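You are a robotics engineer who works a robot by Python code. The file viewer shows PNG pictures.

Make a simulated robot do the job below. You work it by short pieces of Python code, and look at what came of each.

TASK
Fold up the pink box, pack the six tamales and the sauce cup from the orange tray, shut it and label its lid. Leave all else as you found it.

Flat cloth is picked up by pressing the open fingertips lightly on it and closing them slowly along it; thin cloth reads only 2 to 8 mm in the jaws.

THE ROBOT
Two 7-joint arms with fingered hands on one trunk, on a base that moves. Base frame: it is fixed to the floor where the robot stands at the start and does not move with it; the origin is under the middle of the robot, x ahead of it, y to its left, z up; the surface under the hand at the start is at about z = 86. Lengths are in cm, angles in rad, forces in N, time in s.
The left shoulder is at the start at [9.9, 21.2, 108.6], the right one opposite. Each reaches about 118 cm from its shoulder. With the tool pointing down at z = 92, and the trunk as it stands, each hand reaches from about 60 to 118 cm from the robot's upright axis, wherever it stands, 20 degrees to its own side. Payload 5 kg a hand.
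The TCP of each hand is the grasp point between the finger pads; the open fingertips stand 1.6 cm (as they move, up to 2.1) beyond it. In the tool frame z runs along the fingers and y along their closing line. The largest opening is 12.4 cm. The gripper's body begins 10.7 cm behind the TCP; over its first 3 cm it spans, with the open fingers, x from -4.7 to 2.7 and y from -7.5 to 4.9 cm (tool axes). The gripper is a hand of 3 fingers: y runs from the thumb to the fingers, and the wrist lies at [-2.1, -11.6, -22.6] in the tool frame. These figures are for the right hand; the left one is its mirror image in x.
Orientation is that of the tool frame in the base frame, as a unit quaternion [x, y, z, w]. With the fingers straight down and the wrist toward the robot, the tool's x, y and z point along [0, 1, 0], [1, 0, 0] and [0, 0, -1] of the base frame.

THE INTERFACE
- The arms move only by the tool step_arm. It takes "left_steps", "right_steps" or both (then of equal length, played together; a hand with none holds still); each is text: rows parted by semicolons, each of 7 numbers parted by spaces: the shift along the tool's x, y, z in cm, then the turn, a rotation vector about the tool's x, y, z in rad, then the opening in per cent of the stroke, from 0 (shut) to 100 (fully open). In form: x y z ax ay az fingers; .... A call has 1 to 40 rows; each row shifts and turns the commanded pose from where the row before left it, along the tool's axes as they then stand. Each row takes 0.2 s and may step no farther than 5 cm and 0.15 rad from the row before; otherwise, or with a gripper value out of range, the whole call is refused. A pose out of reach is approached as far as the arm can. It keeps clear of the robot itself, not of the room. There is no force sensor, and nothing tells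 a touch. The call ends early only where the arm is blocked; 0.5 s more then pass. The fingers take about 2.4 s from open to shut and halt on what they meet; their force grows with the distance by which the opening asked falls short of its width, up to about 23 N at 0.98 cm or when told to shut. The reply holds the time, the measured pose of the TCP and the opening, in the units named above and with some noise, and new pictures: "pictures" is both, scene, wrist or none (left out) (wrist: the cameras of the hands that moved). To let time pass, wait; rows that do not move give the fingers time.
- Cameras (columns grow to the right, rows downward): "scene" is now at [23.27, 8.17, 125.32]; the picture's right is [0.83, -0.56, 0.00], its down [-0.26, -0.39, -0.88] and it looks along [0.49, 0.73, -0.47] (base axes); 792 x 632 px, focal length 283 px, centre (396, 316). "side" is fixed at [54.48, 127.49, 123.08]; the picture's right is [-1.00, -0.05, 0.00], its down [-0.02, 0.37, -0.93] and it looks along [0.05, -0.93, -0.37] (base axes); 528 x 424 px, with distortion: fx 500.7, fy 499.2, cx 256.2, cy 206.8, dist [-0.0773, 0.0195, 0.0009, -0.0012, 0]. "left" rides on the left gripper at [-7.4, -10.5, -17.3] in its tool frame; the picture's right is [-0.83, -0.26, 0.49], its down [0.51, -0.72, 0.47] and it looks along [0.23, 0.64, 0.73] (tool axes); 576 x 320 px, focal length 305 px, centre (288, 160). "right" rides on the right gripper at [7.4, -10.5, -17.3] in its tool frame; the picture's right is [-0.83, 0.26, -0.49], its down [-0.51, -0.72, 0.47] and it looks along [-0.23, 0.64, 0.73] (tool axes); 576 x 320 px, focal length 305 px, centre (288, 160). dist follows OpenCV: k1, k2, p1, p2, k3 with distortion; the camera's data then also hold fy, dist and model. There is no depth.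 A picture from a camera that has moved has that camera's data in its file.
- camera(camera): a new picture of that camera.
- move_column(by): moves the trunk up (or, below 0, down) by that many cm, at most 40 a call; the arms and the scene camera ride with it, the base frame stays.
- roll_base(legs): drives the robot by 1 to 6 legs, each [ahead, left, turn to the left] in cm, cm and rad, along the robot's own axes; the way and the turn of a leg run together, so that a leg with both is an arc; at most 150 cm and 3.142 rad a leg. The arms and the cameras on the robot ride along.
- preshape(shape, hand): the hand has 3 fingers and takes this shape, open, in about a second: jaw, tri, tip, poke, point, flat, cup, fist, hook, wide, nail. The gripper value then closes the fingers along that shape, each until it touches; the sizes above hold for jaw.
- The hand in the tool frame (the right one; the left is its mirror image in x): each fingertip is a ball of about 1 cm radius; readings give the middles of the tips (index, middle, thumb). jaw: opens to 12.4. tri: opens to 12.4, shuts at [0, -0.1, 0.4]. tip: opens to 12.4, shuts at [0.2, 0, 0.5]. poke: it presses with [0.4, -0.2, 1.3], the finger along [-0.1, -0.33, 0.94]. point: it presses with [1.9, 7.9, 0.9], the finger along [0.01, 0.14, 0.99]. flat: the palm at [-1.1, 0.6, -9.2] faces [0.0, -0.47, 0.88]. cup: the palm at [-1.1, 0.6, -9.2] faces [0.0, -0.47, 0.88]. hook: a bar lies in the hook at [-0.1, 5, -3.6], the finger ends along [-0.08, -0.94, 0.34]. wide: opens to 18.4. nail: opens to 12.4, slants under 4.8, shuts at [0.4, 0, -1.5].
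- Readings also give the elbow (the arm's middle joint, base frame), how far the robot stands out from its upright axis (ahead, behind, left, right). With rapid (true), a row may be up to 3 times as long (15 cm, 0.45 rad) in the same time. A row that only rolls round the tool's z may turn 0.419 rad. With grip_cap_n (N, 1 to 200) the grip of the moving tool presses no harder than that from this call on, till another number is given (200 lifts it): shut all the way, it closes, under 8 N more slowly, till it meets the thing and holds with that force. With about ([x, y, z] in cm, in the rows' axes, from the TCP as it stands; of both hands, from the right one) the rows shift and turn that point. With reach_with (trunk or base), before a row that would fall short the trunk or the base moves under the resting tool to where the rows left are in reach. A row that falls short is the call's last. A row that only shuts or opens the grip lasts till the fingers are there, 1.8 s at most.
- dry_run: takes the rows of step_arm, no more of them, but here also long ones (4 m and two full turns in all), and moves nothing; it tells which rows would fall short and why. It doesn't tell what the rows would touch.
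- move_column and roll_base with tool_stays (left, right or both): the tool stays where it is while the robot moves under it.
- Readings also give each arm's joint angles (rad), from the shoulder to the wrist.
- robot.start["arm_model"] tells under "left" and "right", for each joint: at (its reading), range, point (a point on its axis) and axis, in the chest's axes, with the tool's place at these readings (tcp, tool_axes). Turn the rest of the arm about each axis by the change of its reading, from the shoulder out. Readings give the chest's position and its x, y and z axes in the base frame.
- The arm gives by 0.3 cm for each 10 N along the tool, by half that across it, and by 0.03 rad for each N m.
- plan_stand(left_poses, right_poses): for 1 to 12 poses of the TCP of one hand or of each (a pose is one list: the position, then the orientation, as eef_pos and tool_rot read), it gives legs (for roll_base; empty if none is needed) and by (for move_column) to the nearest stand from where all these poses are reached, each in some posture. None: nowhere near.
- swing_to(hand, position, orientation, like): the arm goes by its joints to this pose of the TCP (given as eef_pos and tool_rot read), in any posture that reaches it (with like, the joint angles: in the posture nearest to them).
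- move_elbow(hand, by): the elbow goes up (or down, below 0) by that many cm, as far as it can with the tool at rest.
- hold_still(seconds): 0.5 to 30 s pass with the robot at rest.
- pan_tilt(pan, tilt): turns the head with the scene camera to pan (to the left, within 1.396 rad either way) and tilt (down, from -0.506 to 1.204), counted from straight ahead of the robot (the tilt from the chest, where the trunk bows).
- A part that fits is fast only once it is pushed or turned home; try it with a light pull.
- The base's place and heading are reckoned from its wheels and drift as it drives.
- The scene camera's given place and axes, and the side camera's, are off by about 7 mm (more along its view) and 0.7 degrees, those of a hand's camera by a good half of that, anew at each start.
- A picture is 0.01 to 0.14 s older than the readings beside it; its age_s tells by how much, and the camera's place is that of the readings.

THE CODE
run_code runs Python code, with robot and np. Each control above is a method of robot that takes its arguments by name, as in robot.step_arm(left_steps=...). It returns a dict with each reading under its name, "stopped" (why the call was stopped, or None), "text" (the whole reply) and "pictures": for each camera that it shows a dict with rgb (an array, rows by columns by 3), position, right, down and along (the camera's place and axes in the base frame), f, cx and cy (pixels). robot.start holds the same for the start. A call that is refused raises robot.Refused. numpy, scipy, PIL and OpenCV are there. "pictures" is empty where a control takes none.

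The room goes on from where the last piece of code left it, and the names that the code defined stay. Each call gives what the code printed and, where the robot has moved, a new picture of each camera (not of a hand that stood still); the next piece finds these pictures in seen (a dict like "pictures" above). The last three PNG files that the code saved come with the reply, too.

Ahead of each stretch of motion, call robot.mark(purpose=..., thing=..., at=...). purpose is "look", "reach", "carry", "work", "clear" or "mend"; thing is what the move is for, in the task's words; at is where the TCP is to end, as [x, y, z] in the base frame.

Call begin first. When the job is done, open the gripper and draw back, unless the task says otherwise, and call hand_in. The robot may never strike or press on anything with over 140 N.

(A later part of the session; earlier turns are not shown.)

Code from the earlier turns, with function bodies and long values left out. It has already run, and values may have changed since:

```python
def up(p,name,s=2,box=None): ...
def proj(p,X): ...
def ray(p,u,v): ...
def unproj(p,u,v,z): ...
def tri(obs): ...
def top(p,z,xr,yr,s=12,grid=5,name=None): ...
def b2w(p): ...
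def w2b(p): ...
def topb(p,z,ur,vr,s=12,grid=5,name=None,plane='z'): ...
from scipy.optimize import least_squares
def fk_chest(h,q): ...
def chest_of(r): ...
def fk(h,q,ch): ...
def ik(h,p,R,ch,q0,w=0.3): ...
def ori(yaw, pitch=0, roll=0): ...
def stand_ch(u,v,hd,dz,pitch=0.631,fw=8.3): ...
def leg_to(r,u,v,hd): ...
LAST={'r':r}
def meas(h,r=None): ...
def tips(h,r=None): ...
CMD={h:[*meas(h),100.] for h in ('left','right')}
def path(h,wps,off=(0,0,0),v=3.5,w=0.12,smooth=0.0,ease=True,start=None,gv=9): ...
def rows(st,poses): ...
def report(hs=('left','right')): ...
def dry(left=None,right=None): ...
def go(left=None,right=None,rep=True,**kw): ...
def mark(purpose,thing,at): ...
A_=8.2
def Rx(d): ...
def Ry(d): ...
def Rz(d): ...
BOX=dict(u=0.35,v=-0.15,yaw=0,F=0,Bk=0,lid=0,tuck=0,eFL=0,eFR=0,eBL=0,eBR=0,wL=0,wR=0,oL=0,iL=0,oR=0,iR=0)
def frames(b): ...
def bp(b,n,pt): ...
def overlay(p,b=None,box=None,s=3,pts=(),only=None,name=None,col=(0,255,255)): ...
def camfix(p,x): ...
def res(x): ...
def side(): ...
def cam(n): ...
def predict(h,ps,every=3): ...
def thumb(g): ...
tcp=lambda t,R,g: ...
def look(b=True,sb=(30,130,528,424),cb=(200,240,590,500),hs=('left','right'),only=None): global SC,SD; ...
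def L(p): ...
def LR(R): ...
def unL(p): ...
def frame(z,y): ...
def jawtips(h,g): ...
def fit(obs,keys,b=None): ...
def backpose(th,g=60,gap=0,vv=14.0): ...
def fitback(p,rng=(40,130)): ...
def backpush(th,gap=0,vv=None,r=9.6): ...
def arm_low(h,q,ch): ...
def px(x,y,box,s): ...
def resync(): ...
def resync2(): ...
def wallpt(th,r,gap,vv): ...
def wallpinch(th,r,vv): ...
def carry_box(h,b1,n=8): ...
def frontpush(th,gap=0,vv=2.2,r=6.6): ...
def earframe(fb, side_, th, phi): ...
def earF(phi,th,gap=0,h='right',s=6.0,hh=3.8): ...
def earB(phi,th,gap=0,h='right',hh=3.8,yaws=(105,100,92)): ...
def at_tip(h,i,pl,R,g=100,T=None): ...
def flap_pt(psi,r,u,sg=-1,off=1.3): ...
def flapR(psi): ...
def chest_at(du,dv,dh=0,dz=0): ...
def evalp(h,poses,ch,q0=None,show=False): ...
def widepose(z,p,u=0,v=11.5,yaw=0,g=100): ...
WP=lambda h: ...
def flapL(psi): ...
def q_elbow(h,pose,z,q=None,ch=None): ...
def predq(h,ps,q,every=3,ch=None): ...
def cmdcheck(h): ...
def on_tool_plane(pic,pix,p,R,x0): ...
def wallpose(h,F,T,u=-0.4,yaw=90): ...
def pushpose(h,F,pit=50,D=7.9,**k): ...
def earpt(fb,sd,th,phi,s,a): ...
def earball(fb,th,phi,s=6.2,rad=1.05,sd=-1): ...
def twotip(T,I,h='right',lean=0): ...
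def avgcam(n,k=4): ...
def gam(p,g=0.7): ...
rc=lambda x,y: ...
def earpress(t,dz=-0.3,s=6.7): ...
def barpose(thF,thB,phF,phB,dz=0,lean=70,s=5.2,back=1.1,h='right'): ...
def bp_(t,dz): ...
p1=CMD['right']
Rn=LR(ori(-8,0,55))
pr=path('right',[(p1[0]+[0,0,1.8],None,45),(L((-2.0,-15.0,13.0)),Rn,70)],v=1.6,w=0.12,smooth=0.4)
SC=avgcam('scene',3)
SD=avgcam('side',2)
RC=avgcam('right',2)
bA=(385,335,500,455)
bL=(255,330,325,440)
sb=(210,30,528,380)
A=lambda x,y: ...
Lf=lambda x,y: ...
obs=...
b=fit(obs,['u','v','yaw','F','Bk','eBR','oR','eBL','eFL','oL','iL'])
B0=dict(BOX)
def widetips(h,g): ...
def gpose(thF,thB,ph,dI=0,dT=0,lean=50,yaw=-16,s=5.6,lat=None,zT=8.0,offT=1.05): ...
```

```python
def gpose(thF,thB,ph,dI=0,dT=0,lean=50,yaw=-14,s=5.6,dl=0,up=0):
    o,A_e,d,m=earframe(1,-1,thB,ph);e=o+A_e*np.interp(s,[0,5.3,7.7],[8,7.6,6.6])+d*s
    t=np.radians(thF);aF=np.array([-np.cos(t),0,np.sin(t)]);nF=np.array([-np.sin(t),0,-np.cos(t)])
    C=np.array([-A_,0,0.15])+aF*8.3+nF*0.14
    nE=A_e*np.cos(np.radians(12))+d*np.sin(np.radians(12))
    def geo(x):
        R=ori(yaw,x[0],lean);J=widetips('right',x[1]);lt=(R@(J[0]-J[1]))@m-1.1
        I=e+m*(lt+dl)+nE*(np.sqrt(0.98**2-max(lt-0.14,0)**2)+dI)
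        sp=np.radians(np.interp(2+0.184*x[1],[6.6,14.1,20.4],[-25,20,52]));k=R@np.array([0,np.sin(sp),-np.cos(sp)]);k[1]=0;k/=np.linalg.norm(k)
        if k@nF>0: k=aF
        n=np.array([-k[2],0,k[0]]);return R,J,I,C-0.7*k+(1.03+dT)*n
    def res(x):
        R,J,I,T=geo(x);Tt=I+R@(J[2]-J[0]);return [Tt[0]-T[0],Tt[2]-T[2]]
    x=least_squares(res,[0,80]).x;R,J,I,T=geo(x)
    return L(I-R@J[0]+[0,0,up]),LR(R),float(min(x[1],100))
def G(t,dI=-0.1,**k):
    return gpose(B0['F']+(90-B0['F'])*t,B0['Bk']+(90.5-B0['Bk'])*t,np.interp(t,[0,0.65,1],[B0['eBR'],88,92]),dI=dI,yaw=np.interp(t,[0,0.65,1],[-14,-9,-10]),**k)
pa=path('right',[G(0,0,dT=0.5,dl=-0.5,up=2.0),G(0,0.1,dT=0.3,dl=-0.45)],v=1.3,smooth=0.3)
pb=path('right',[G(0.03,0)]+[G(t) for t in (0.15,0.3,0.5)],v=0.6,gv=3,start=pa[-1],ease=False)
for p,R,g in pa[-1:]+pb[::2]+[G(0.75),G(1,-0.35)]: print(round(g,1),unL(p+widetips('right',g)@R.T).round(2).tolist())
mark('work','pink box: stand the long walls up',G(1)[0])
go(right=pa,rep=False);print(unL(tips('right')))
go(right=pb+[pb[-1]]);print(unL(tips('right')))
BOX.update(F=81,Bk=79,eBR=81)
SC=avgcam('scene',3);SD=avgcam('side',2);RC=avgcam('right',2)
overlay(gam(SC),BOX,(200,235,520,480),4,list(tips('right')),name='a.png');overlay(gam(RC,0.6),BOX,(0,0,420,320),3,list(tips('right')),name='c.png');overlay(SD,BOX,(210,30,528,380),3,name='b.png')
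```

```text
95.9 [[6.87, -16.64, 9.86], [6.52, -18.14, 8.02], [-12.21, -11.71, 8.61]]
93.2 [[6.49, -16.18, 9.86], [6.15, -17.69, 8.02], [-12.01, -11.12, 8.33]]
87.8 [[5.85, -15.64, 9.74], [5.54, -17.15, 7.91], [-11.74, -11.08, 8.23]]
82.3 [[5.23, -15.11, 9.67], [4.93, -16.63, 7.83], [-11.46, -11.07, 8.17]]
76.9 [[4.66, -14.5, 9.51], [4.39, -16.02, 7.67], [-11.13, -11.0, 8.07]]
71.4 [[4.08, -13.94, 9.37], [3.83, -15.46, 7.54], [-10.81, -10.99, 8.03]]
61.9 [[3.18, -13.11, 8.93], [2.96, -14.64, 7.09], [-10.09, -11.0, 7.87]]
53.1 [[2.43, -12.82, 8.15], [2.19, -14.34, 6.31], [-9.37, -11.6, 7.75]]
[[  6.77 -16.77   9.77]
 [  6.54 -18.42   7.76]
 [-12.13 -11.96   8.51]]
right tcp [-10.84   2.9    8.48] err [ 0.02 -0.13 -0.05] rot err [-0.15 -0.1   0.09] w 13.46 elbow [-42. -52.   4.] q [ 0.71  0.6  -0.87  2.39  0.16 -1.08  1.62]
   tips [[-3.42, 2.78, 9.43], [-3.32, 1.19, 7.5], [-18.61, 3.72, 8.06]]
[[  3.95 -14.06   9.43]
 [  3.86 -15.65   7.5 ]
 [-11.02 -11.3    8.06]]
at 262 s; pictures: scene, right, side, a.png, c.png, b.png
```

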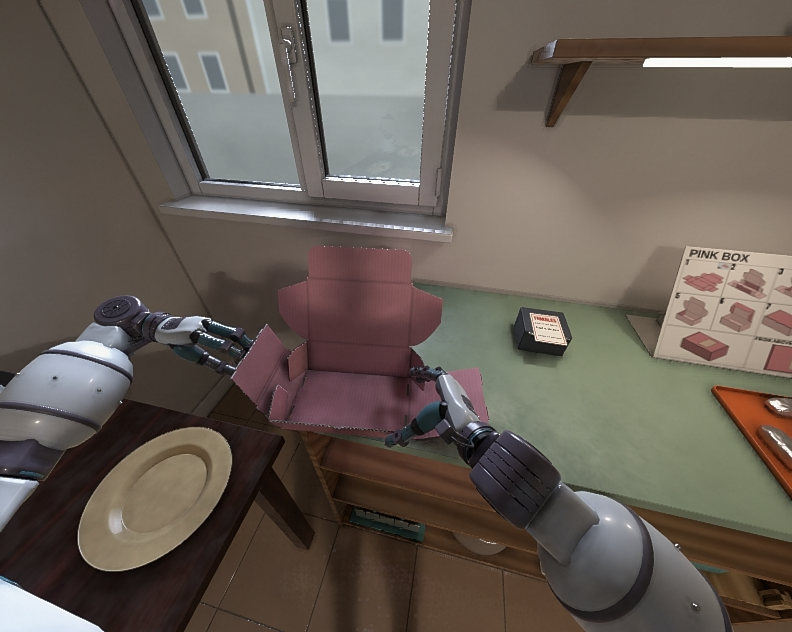

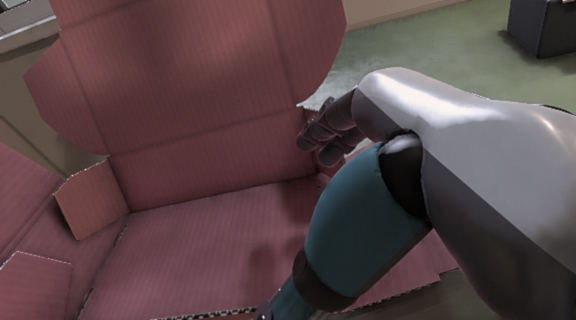

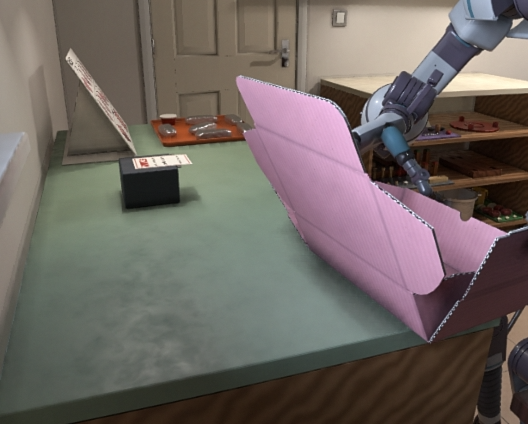

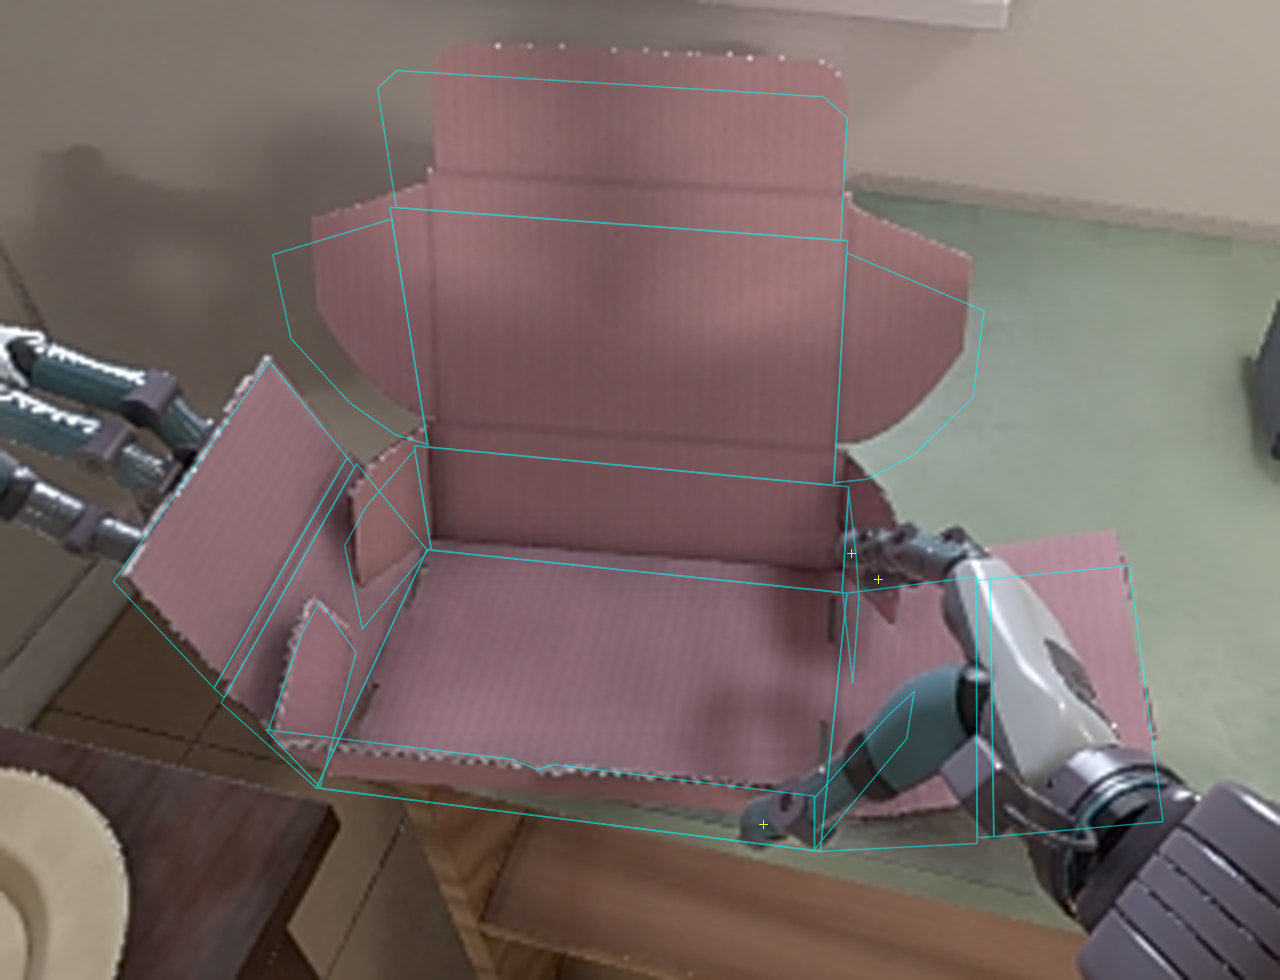

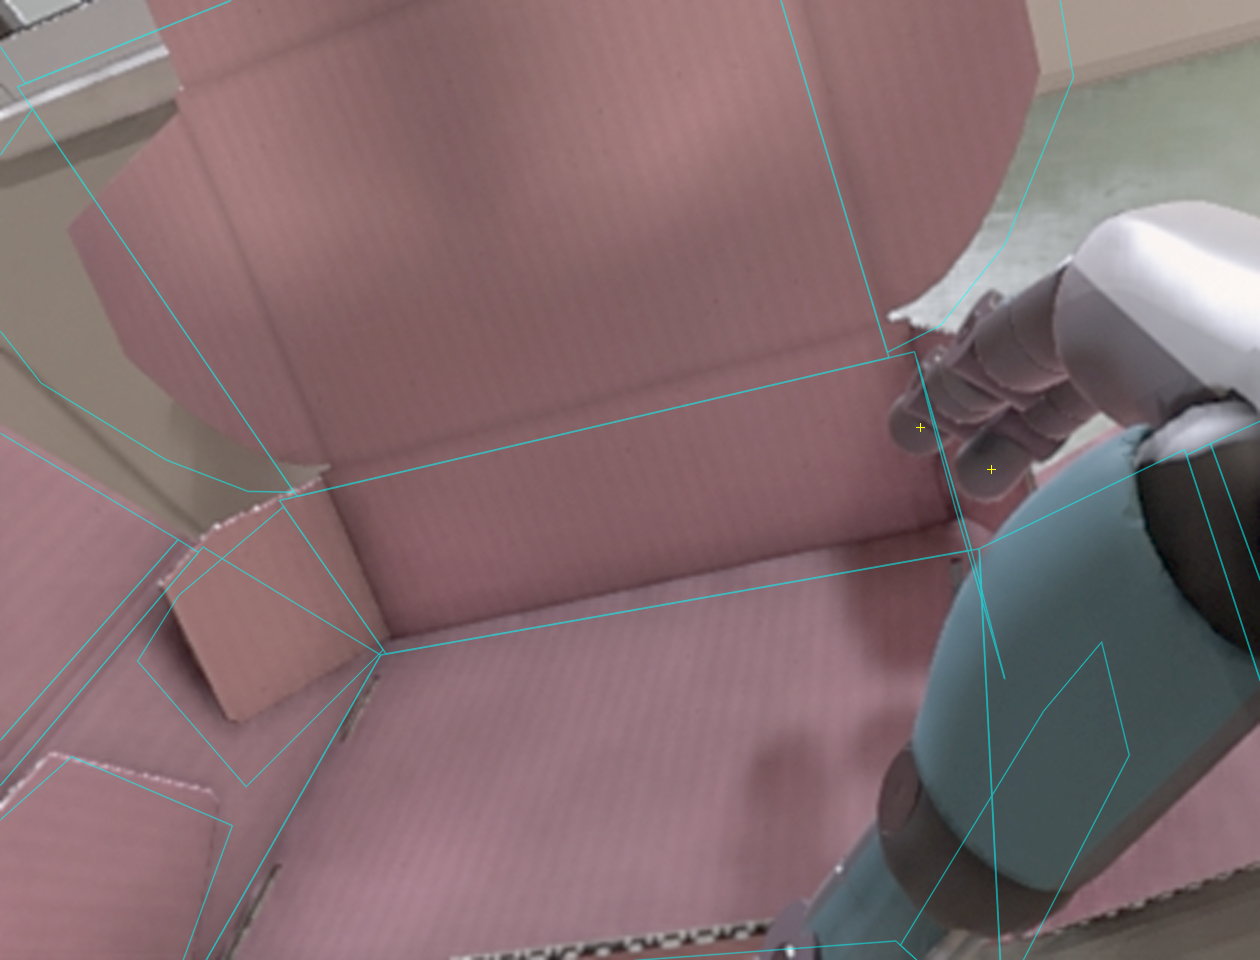

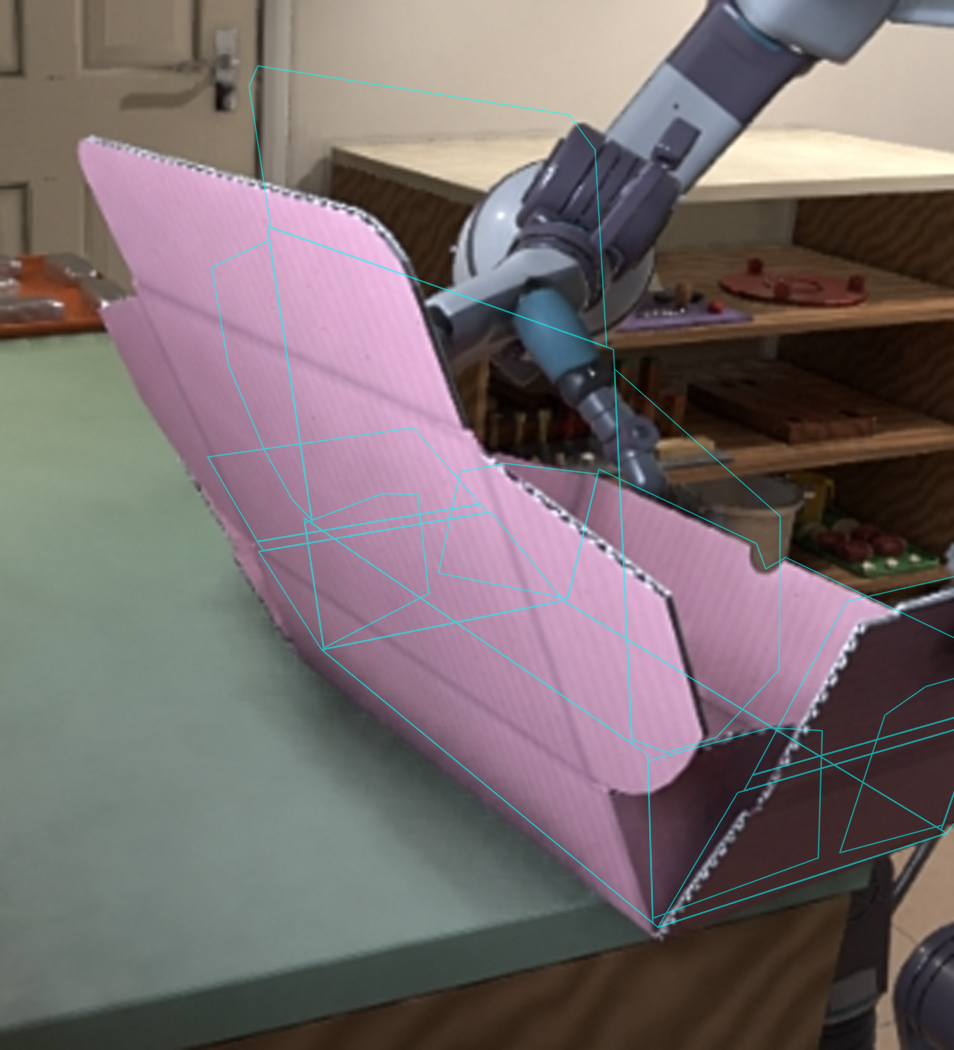

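```python
cb=(200,235,520,480);sb=(210,30,528,380);C=lambda x,y:px(x,y,cb,4);S=lambda x,y:px(x,y,sb,3);rb=(0,0,420,320);Rr=lambda x,y:np.array(px(x,y,rb,3))+[1.5,1.9]
obs=[(SC,('floor',(8.1,-13.45)),C(838,570)),(SC,('floor',(8.1,13.45)),C(431,541)),(SC,('F',(-8.3,13.45)),C(276,743)),(SC,('lid',(16,-12.55)),C(849,193)),(SC,('lid',(16,12.55)),C(431,170)),(SC,('eBR',(8.2,0)),C(848,453)),(SC,('eBR',(0.25,-7.7)),C(893,622)),(SC,('iR',(7.6,-8.15)),C(1114,532)),
 (SC,('iL',(7.6,8.15)),C(268,357)),(SC,('iL',(-7.6,8.15)),C(125,574)),
 (SD,('floor',(8.2,13.6)),S(658,935)),(SD,('Bk',(8.3,13.45)),S(610,792)),(SD,('F',(-8.3,0)),S(767,556)),(SD,('wR',(12.5,-7.5)),S(104,310)),
 (RC,('floor',(8.1,13.45)),Rr(390,637)),(RC,('floor',(8.1,-13.45)),Rr(955,521)),(RC,('Bk',(8.3,13.45)),Rr(325,470))]
b=fit(obs,['u','v','yaw','F','Bk','eBR','oR','oL','iL']);BOX.update(b);B0=dict(BOX)
print([(proj(p,b2w(bp(BOX,*m)))-q).round(1).tolist() for p,m,q in obs])
print('R tips',unL(tips('right')),'L tips',unL(tips('left')))
print('counter edge local',unL([-15.05,-6,0]),unL([-15.5,10,0]),unL([-16,28,0]))
```

```text
{'u': -8.0, 'v': 16.4, 'yaw': 8.8, 'F': 73.2, 'Bk': 64.8, 'eBR': 63.4, 'oR': 22.8, 'oL': 74.9, 'iL': -6.1} res 5.5
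[[0.2, 1.1], [-0.4, 0.6], [-2.0, -0.2], [-1.0, 0.4], [-0.8, 0.8], [-0.6, 0.0], [0.3, 1.7], [1.0, -0.3], [0.3, -0.2], [-0.3, 0.2], [-3.1, -0.9], [-3.9, -1.3], [-0.3, -1.3], [-1.4, 0.1], [-3.1, 1.2], [1.0, -0.2], [-5.5, -0.8]]
R tips [[  2.45 -14.17   9.43]
 [  2.31 -15.76   7.5 ]
 [-12.42 -10.92   8.06]] L tips [[-1.32 21.06 13.12]
 [ 1.13 20.9  13.07]
 [-0.19 26.55  7.64]]
counter edge local [-10.38 -21.07   0.  ] [-8.38 -5.19  0.  ] [-6.12 12.68  0.  ]
at 262 s; pictures: none, as the robot has not moved
```

```python
obs2=obs+[(SD,('iL',(7.6,8.15)),S(862,625)),(SD,('oL',(8.2,8.3)),S(752,803)),(SC,('oL',(8.2,8.3)),C(355,466))]
b=fit(obs2,['u','v','yaw','F','Bk','eBR','oR','oL','iL']);BOX.update(b);B0=dict(BOX)
print([(proj(p,b2w(bp(BOX,*m)))-q).round(1).tolist() for p,m,q in obs2])
for ob in ([(SC,*C(268,357)),(SD,*S(862,625))],[(SC,*C(355,466)),(SD,*S(752,803))],[(SC,*C(431,541)),(SD,*S(658,930))]):
    X,e=tri(ob);print(unL(w2b(X)),np.round(e,2))
overlay(SD,BOX,(400,200,528,360),7,list(tips('left')),name='a.png');overlay(gam(SC),BOX,(190,305,330,440),8,list(tips('left')),name='b.png')
```

```text
{'u': -8.0, 'v': 16.3, 'yaw': 9.0, 'F': 73.3, 'Bk': 64.7, 'eBR': 63.9, 'oR': 22.6, 'oL': 66.6, 'iL': 6.0} res 5.6
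[[0.3, 1.0], [-0.4, 0.9], [-1.6, 0.2], [-1.0, 0.3], [-0.9, 1.0], [-0.5, -0.0], [0.3, 1.6], [1.1, -0.4], [-2.3, 0.7], [-3.1, 1.2], [-2.8, -1.2], [-3.5, -1.5], [-0.7, -1.6], [-1.8, 0.3], [-3.2, 1.6], [1.2, -0.3], [-5.6, -0.4], [-1.2, -2.2], [-2.8, 2.0], [-1.8, -1.5]]
[ 7.84 19.75 16.2 ] [0.32 0.32]
[ 7.65 16.63  7.7 ] [0.23 0.23]
[ 8.11 13.58  0.28] [0.26 0.26]
at 262 s; pictures: a.png, b.png
```

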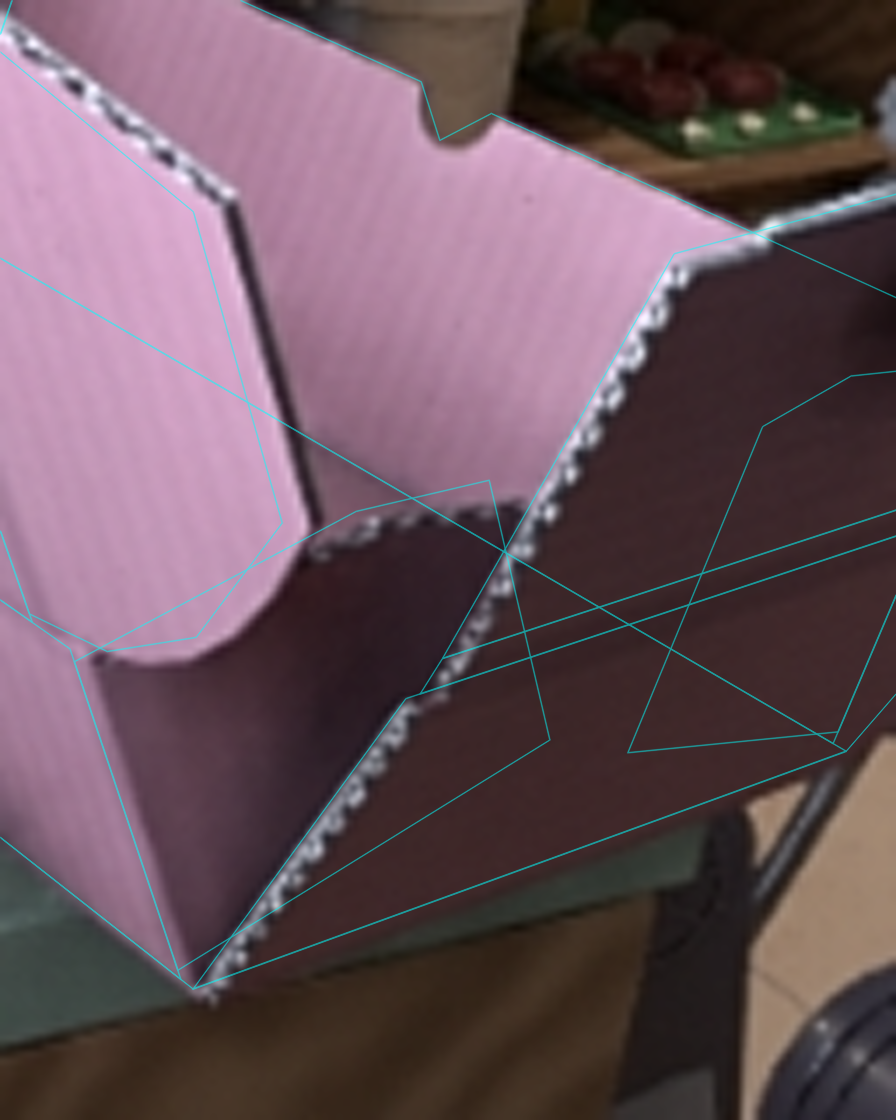

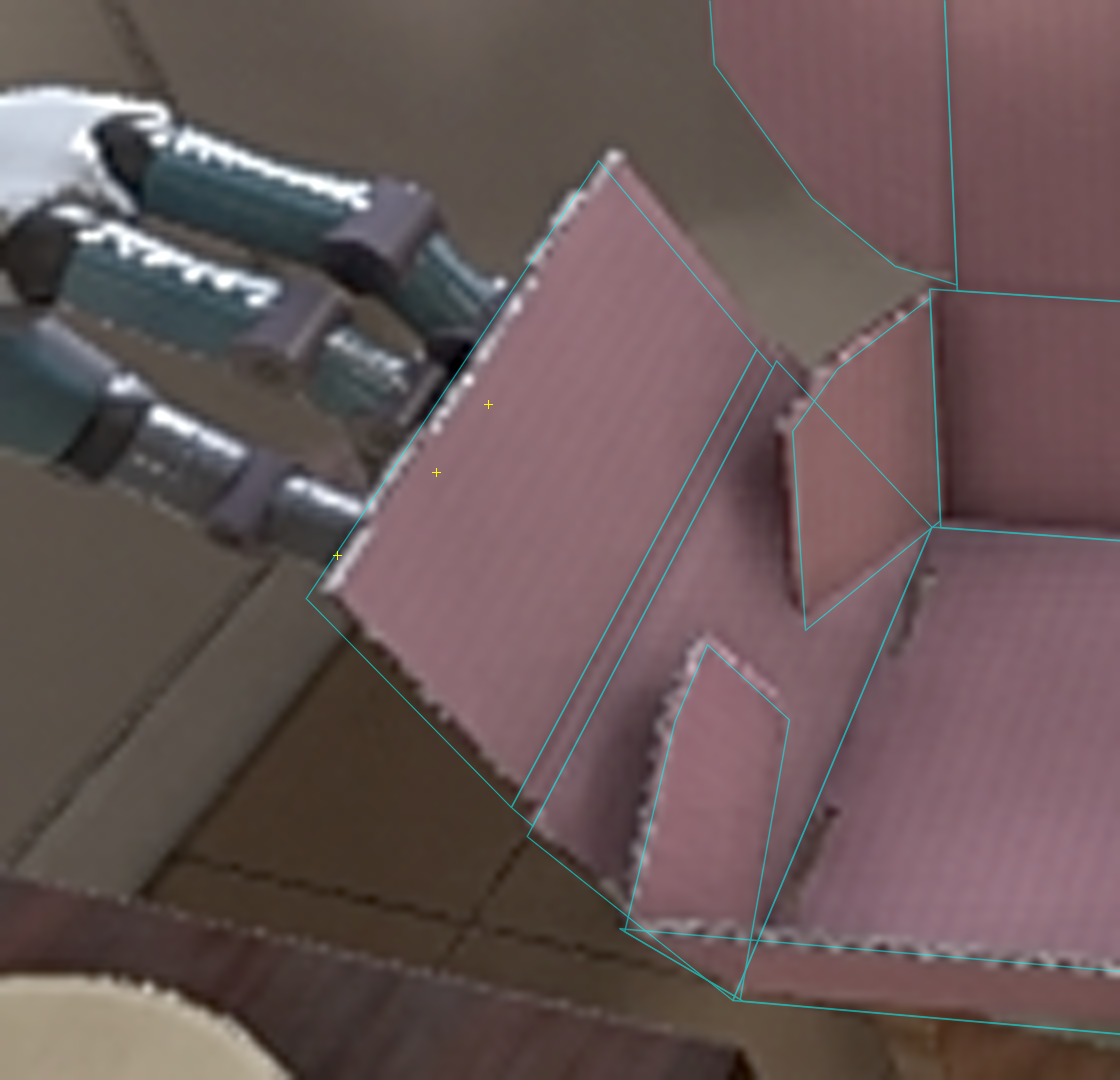

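```python
def wg(span): return float(np.clip((span-2.05)/18.4*100,0,100))
def earpinch(th,g,dv=0,dz=0,s=5.3,a=5.7,fl=12):
    o,A_e,d,m=earframe(1,-1,th,90);c=o+A_e*a+d*s
    f=np.radians(fl);z=-A_e*np.cos(f)-d*np.sin(f);R=frame(z,(0,1,0))
    return L(c+[0,dv,dz]-R@np.array([0,-0.05,0.45])),LR(R),g
e0=earpinch(B0['Bk'],wg(9.5),dv=-1.0,dz=4.5)
p1=CMD['right']
pa=path('right',[(p1[0]+[0,0,4.0],None,68),e0,earpinch(B0['Bk'],wg(9.5),dv=-1.0)],v=2.2,w=0.14,smooth=0.5)
for p,R,g in pa[::2]+pa[-1:]: print(round(g),unL(p+widetips('right',g)@R.T).round(1).tolist())
pb=path('right',[earpinch(B0['Bk'],0)],gv=5,start=pa[-1],ease=False)
pc=path('right',[earpinch(t,0) for t in (72,80,86,90.5)],v=0.7,w=0.05,start=pb[-1])
predict('right',pa+pb+pc,4)
```

```text
71 [[2.5, -14.0, 10.1], [2.2, -15.5, 8.3], [-12.1, -10.5, 8.8]]
68 [[2.5, -13.7, 13.0], [2.3, -15.2, 11.2], [-11.7, -10.7, 11.6]]
64 [[3.5, -12.0, 13.7], [3.8, -13.7, 12.0], [-10.1, -12.8, 11.4]]
60 [[4.2, -10.6, 13.8], [5.0, -12.3, 12.3], [-8.0, -14.7, 11.2]]
56 [[4.5, -9.6, 13.8], [5.8, -11.2, 12.5], [-5.5, -16.4, 11.1]]
52 [[4.6, -8.9, 13.5], [6.3, -10.3, 12.4], [-2.7, -17.7, 11.2]]
48 [[4.7, -8.8, 13.2], [6.7, -9.7, 12.3], [0.2, -18.6, 11.5]]
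44 [[4.8, -9.0, 12.7], [7.0, -9.5, 12.0], [3.1, -19.1, 11.8]]
40 [[4.9, -9.7, 11.7], [7.2, -9.7, 11.2], [5.7, -19.2, 11.7]]
40 [[5.0, -9.7, 8.5], [7.4, -9.7, 7.9], [5.9, -19.2, 8.4]]
40 [[5.0, -9.7, 7.8], [7.4, -9.7, 7.2], [5.9, -19.2, 7.7]]
0 [-10.9   3.    9.3] [ 0.72  0.6  -0.87  2.4   0.17 -1.1   1.62] e 0.00 m 0.11 bulb,elb,wr [-30. -26.  15.] [-42. -51.   4.] [-25. -14.  21.]
4 [-9.2  3.  12.5] [ 0.93  0.69 -0.9   2.34  0.51 -0.97  1.37] e 0.00 m 0.17 bulb,elb,wr [-24. -29.  20.] [-35. -55.  10.] [-20. -16.  25.]
8 [-6.1  3.  12.5] [ 1.24  0.72 -1.06  2.11  1.17 -0.82  0.62] e 0.00 m 0.41 bulb,elb,wr [-13. -30.  24.] [-28. -56.  19.] [ -8. -17.  28.]
12 [-3.   3.  12.5] [ 1.4   0.58 -1.09  1.84  1.61 -1.08 -0.1 ] e 0.00 m 0.67 bulb,elb,wr [ -4. -26.  27.] [-21. -51.  22.] [  2. -14.  31.]
16 [-0.   3.1 12. ] [ 1.53  0.42 -1.15  1.6   1.73 -1.4  -0.59] e 0.00 m 0.61 bulb,elb,wr [  2. -19.  30.] [-16. -43.  25.] [ 9. -7. 33.]
20 [0.1 3.2 8. ] [ 1.49  0.41 -1.17  1.57  1.7  -1.37 -0.63] e 0.00 m 0.64 bulb,elb,wr [  2. -19.  27.] [-16. -43.  23.] [ 9. -7. 29.]
24 [0.  3.6 8. ] [ 1.49  0.41 -1.18  1.57  1.7  -1.36 -0.62] e 0.00 m 0.64 bulb,elb,wr [  2. -19.  27.] [-16. -43.  23.] [ 9. -7. 29.]
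28 [-0.1  4.   8. ] [ 1.49  0.4  -1.18  1.57  1.69 -1.36 -0.62] e 0.00 m 0.64 bulb,elb,wr [  2. -18.  27.] [-16. -42.  23.] [ 9. -6. 29.]
32 [-1.1  3.9  7.6] [ 1.48  0.45 -1.19  1.7   1.59 -1.28 -0.6 ] e 0.00 m 0.73 bulb,elb,wr [ -1. -19.  27.] [-17. -45.  23.] [ 5. -7. 30.]
36 [-2.3  3.7  6.9] [ 1.45  0.51 -1.2   1.85  1.42 -1.18 -0.57] e 0.00 m 0.66 bulb,elb,wr [ -5. -21.  27.] [-19. -47.  22.] [-0. -8. 30.]
40 [-3.2  3.5  6.2] [ 1.41  0.55 -1.22  1.95  1.27 -1.11 -0.55] e 0.00 m 0.56 bulb,elb,wr [ -8. -21.  26.] [-20. -49.  21.] [-4. -8. 29.]
at 262 s; pictures: none, as the robot has not moved
```

```python
mark('mend','pink box: pinch the back-right ear',pb[-1][0])
go(right=pa,rep=False)
pb=path('right',[earpinch(B0['Bk'],wg(4.5),dv=-0.5),earpinch(B0['Bk'],0)],gv=6,ease=False)
go(right=pb+[pb[-1]]*2);print(unL(tips('right')))
BOX.update(eBR=90)
SC=avgcam('scene',2);SD=cam('side');RC=cam('right')
overlay(gam(SC),BOX,(200,235,520,480),4,list(tips('right')),name='a.png');overlay(gam(RC,0.6),BOX,(0,0,420,320),3,list(tips('right')),name='c.png')
```

```text
right tcp [-0.13  3.78  7.86] err [-0.07 -0.26 -0.15] rot err [0.02 0.05 0.16] w 0.41 elbow [-15. -43.  25.] q [ 1.54  0.42 -1.25  1.57  1.75 -1.31 -0.63]
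   tips [[-1.2, 4.33, 7.61], [1.13, 4.89, 7.09], [0.01, 2.46, 7.49]]
[[  4.87 -12.93   7.61]
 [  7.26 -12.74   7.09]
 [  5.77 -14.97   7.49]]
at 269 s; pictures: scene, right, side, a.png, c.png
```

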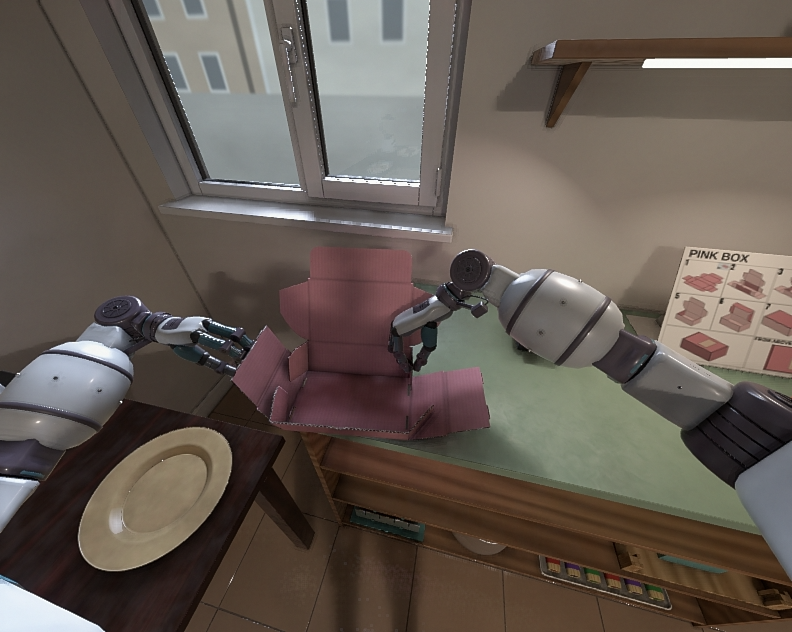

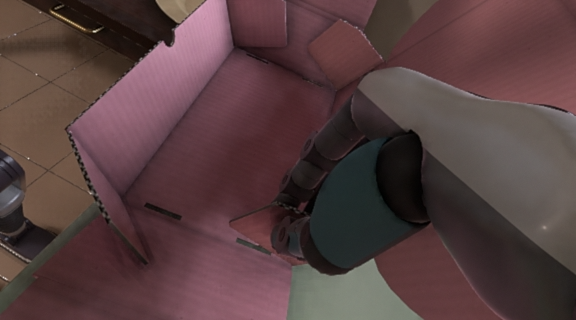

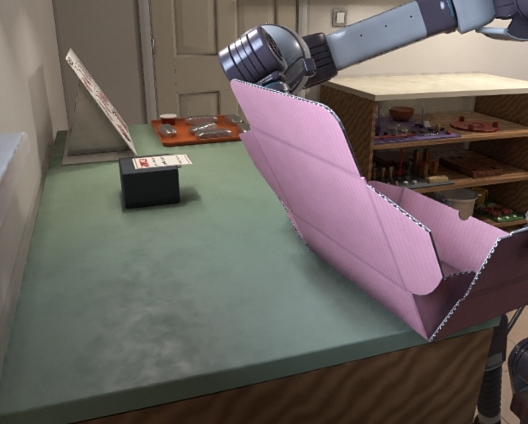

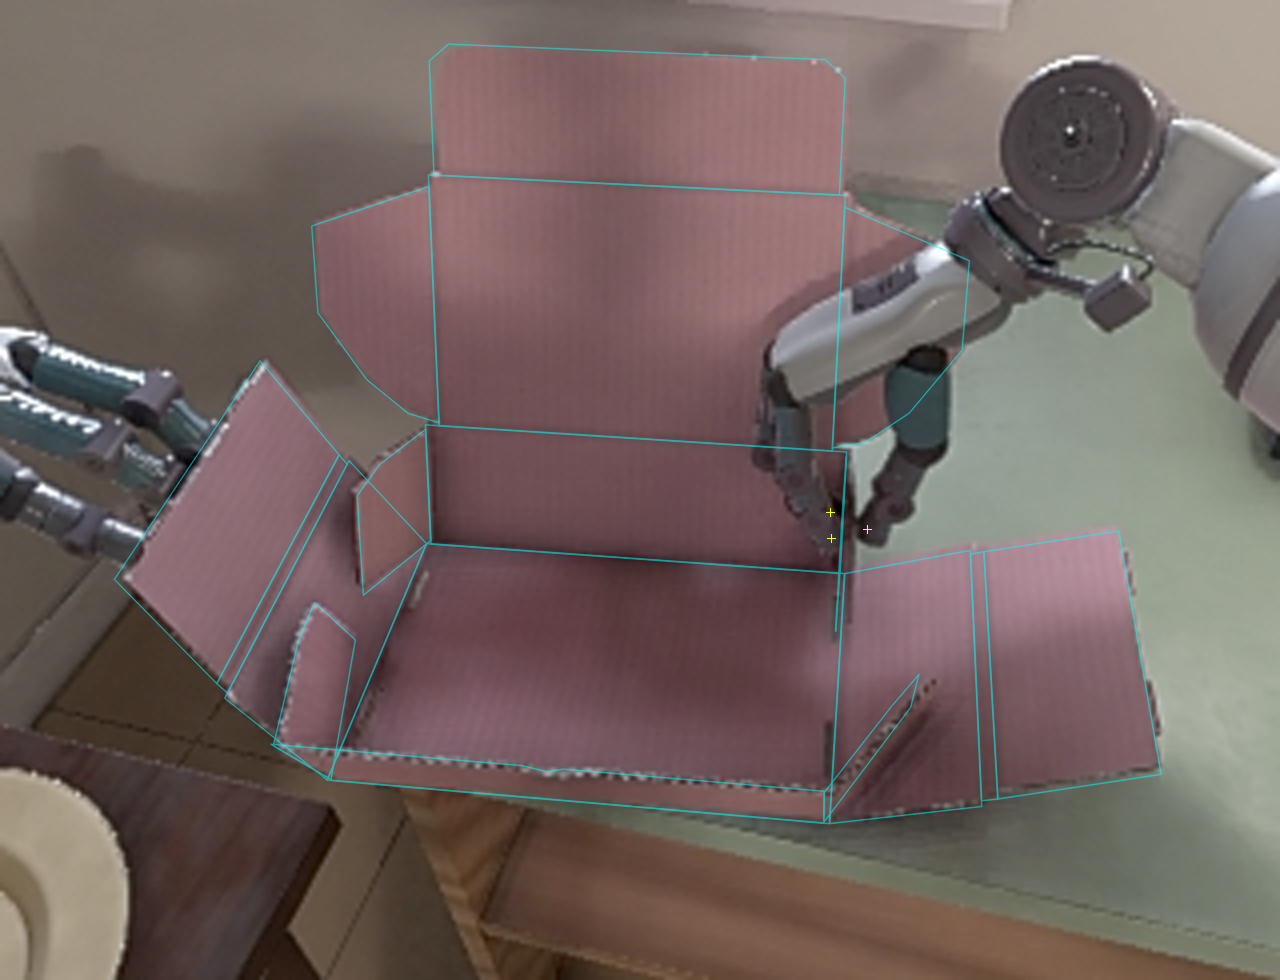

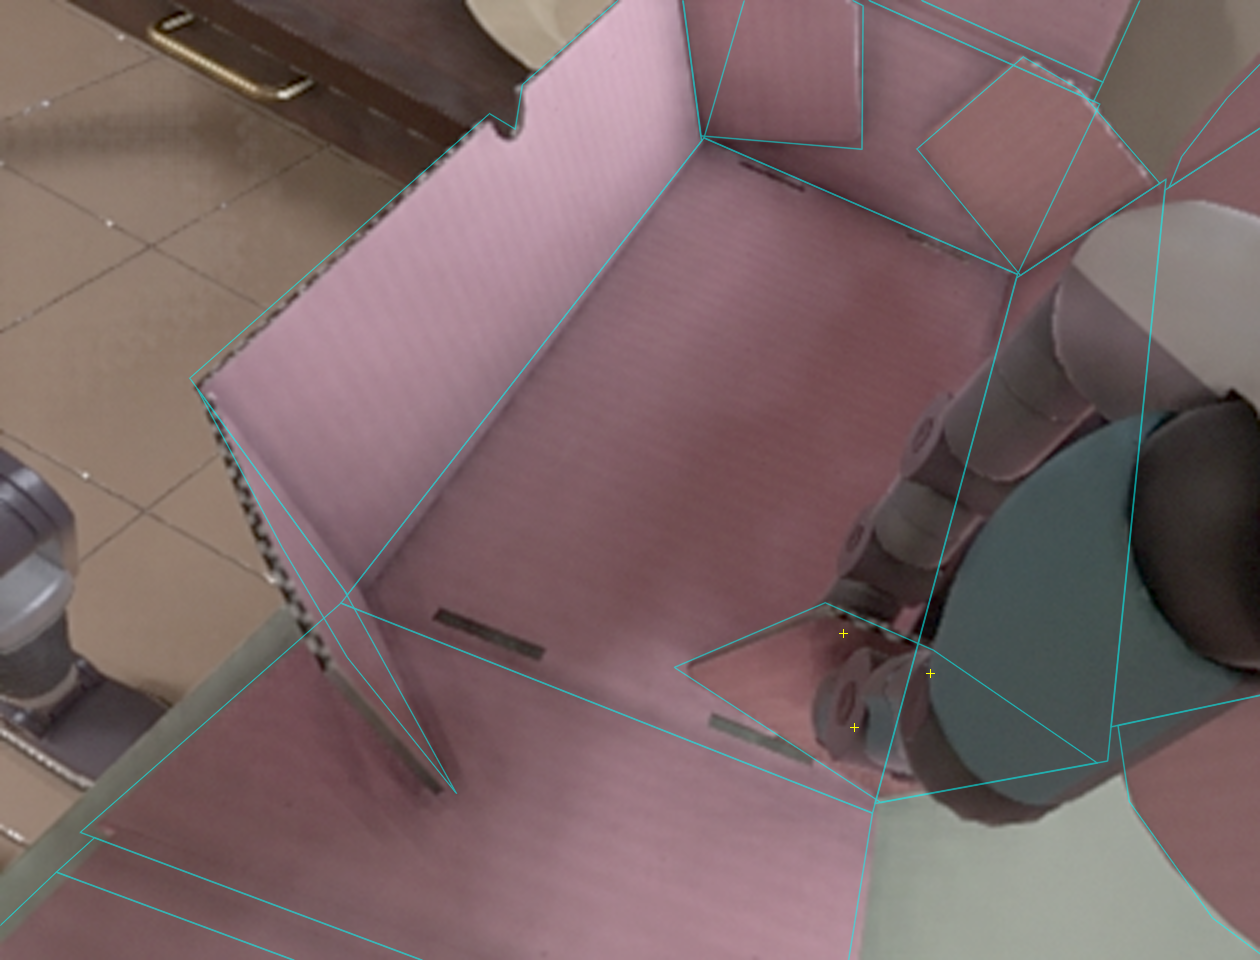

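```python
pc=path('right',[earpinch(72,0,dv=0.3),earpinch(80,0,dv=0.5),earpinch(86,0,dv=0.55),earpinch(90.5,0,dv=0.55,dz=-0.2)],v=0.7,w=0.05)
mark('work','pink box: stand the back wall up',pc[-1][0])
go(right=pc+[pc[-1]]);print(unL(tips('right')))
BOX.update(Bk=90,eBL=89)
SC=avgcam('scene',2);SD=avgcam('side',2);RC=cam('right')
overlay(gam(SC),BOX,(200,235,520,480),4,list(tips('right')),name='a.png');overlay(gam(RC,0.6),BOX,(0,0,420,320),3,list(tips('right')),name='c.png');overlay(SD,BOX,(210,30,528,380),3,name='b.png')
```

```text
right tcp [-3.37  4.01  6.1 ] err [-0.07 -0.07  0.06] rot err [ 0.24  0.17 -0.17] w 0.15 elbow [-19. -49.  24.] q [ 1.49  0.56 -1.31  1.95  1.3  -1.03 -0.52]
   tips [[-4.32, 4.43, 5.53], [-1.93, 4.95, 6.09], [-3.24, 2.92, 5.79]]
[[  1.81 -12.35   5.53]
 [  4.25 -12.21   6.09]
 [  2.64 -14.01   5.79]]
at 272 s; pictures: scene, right, side, a.png, c.png, b.png
```

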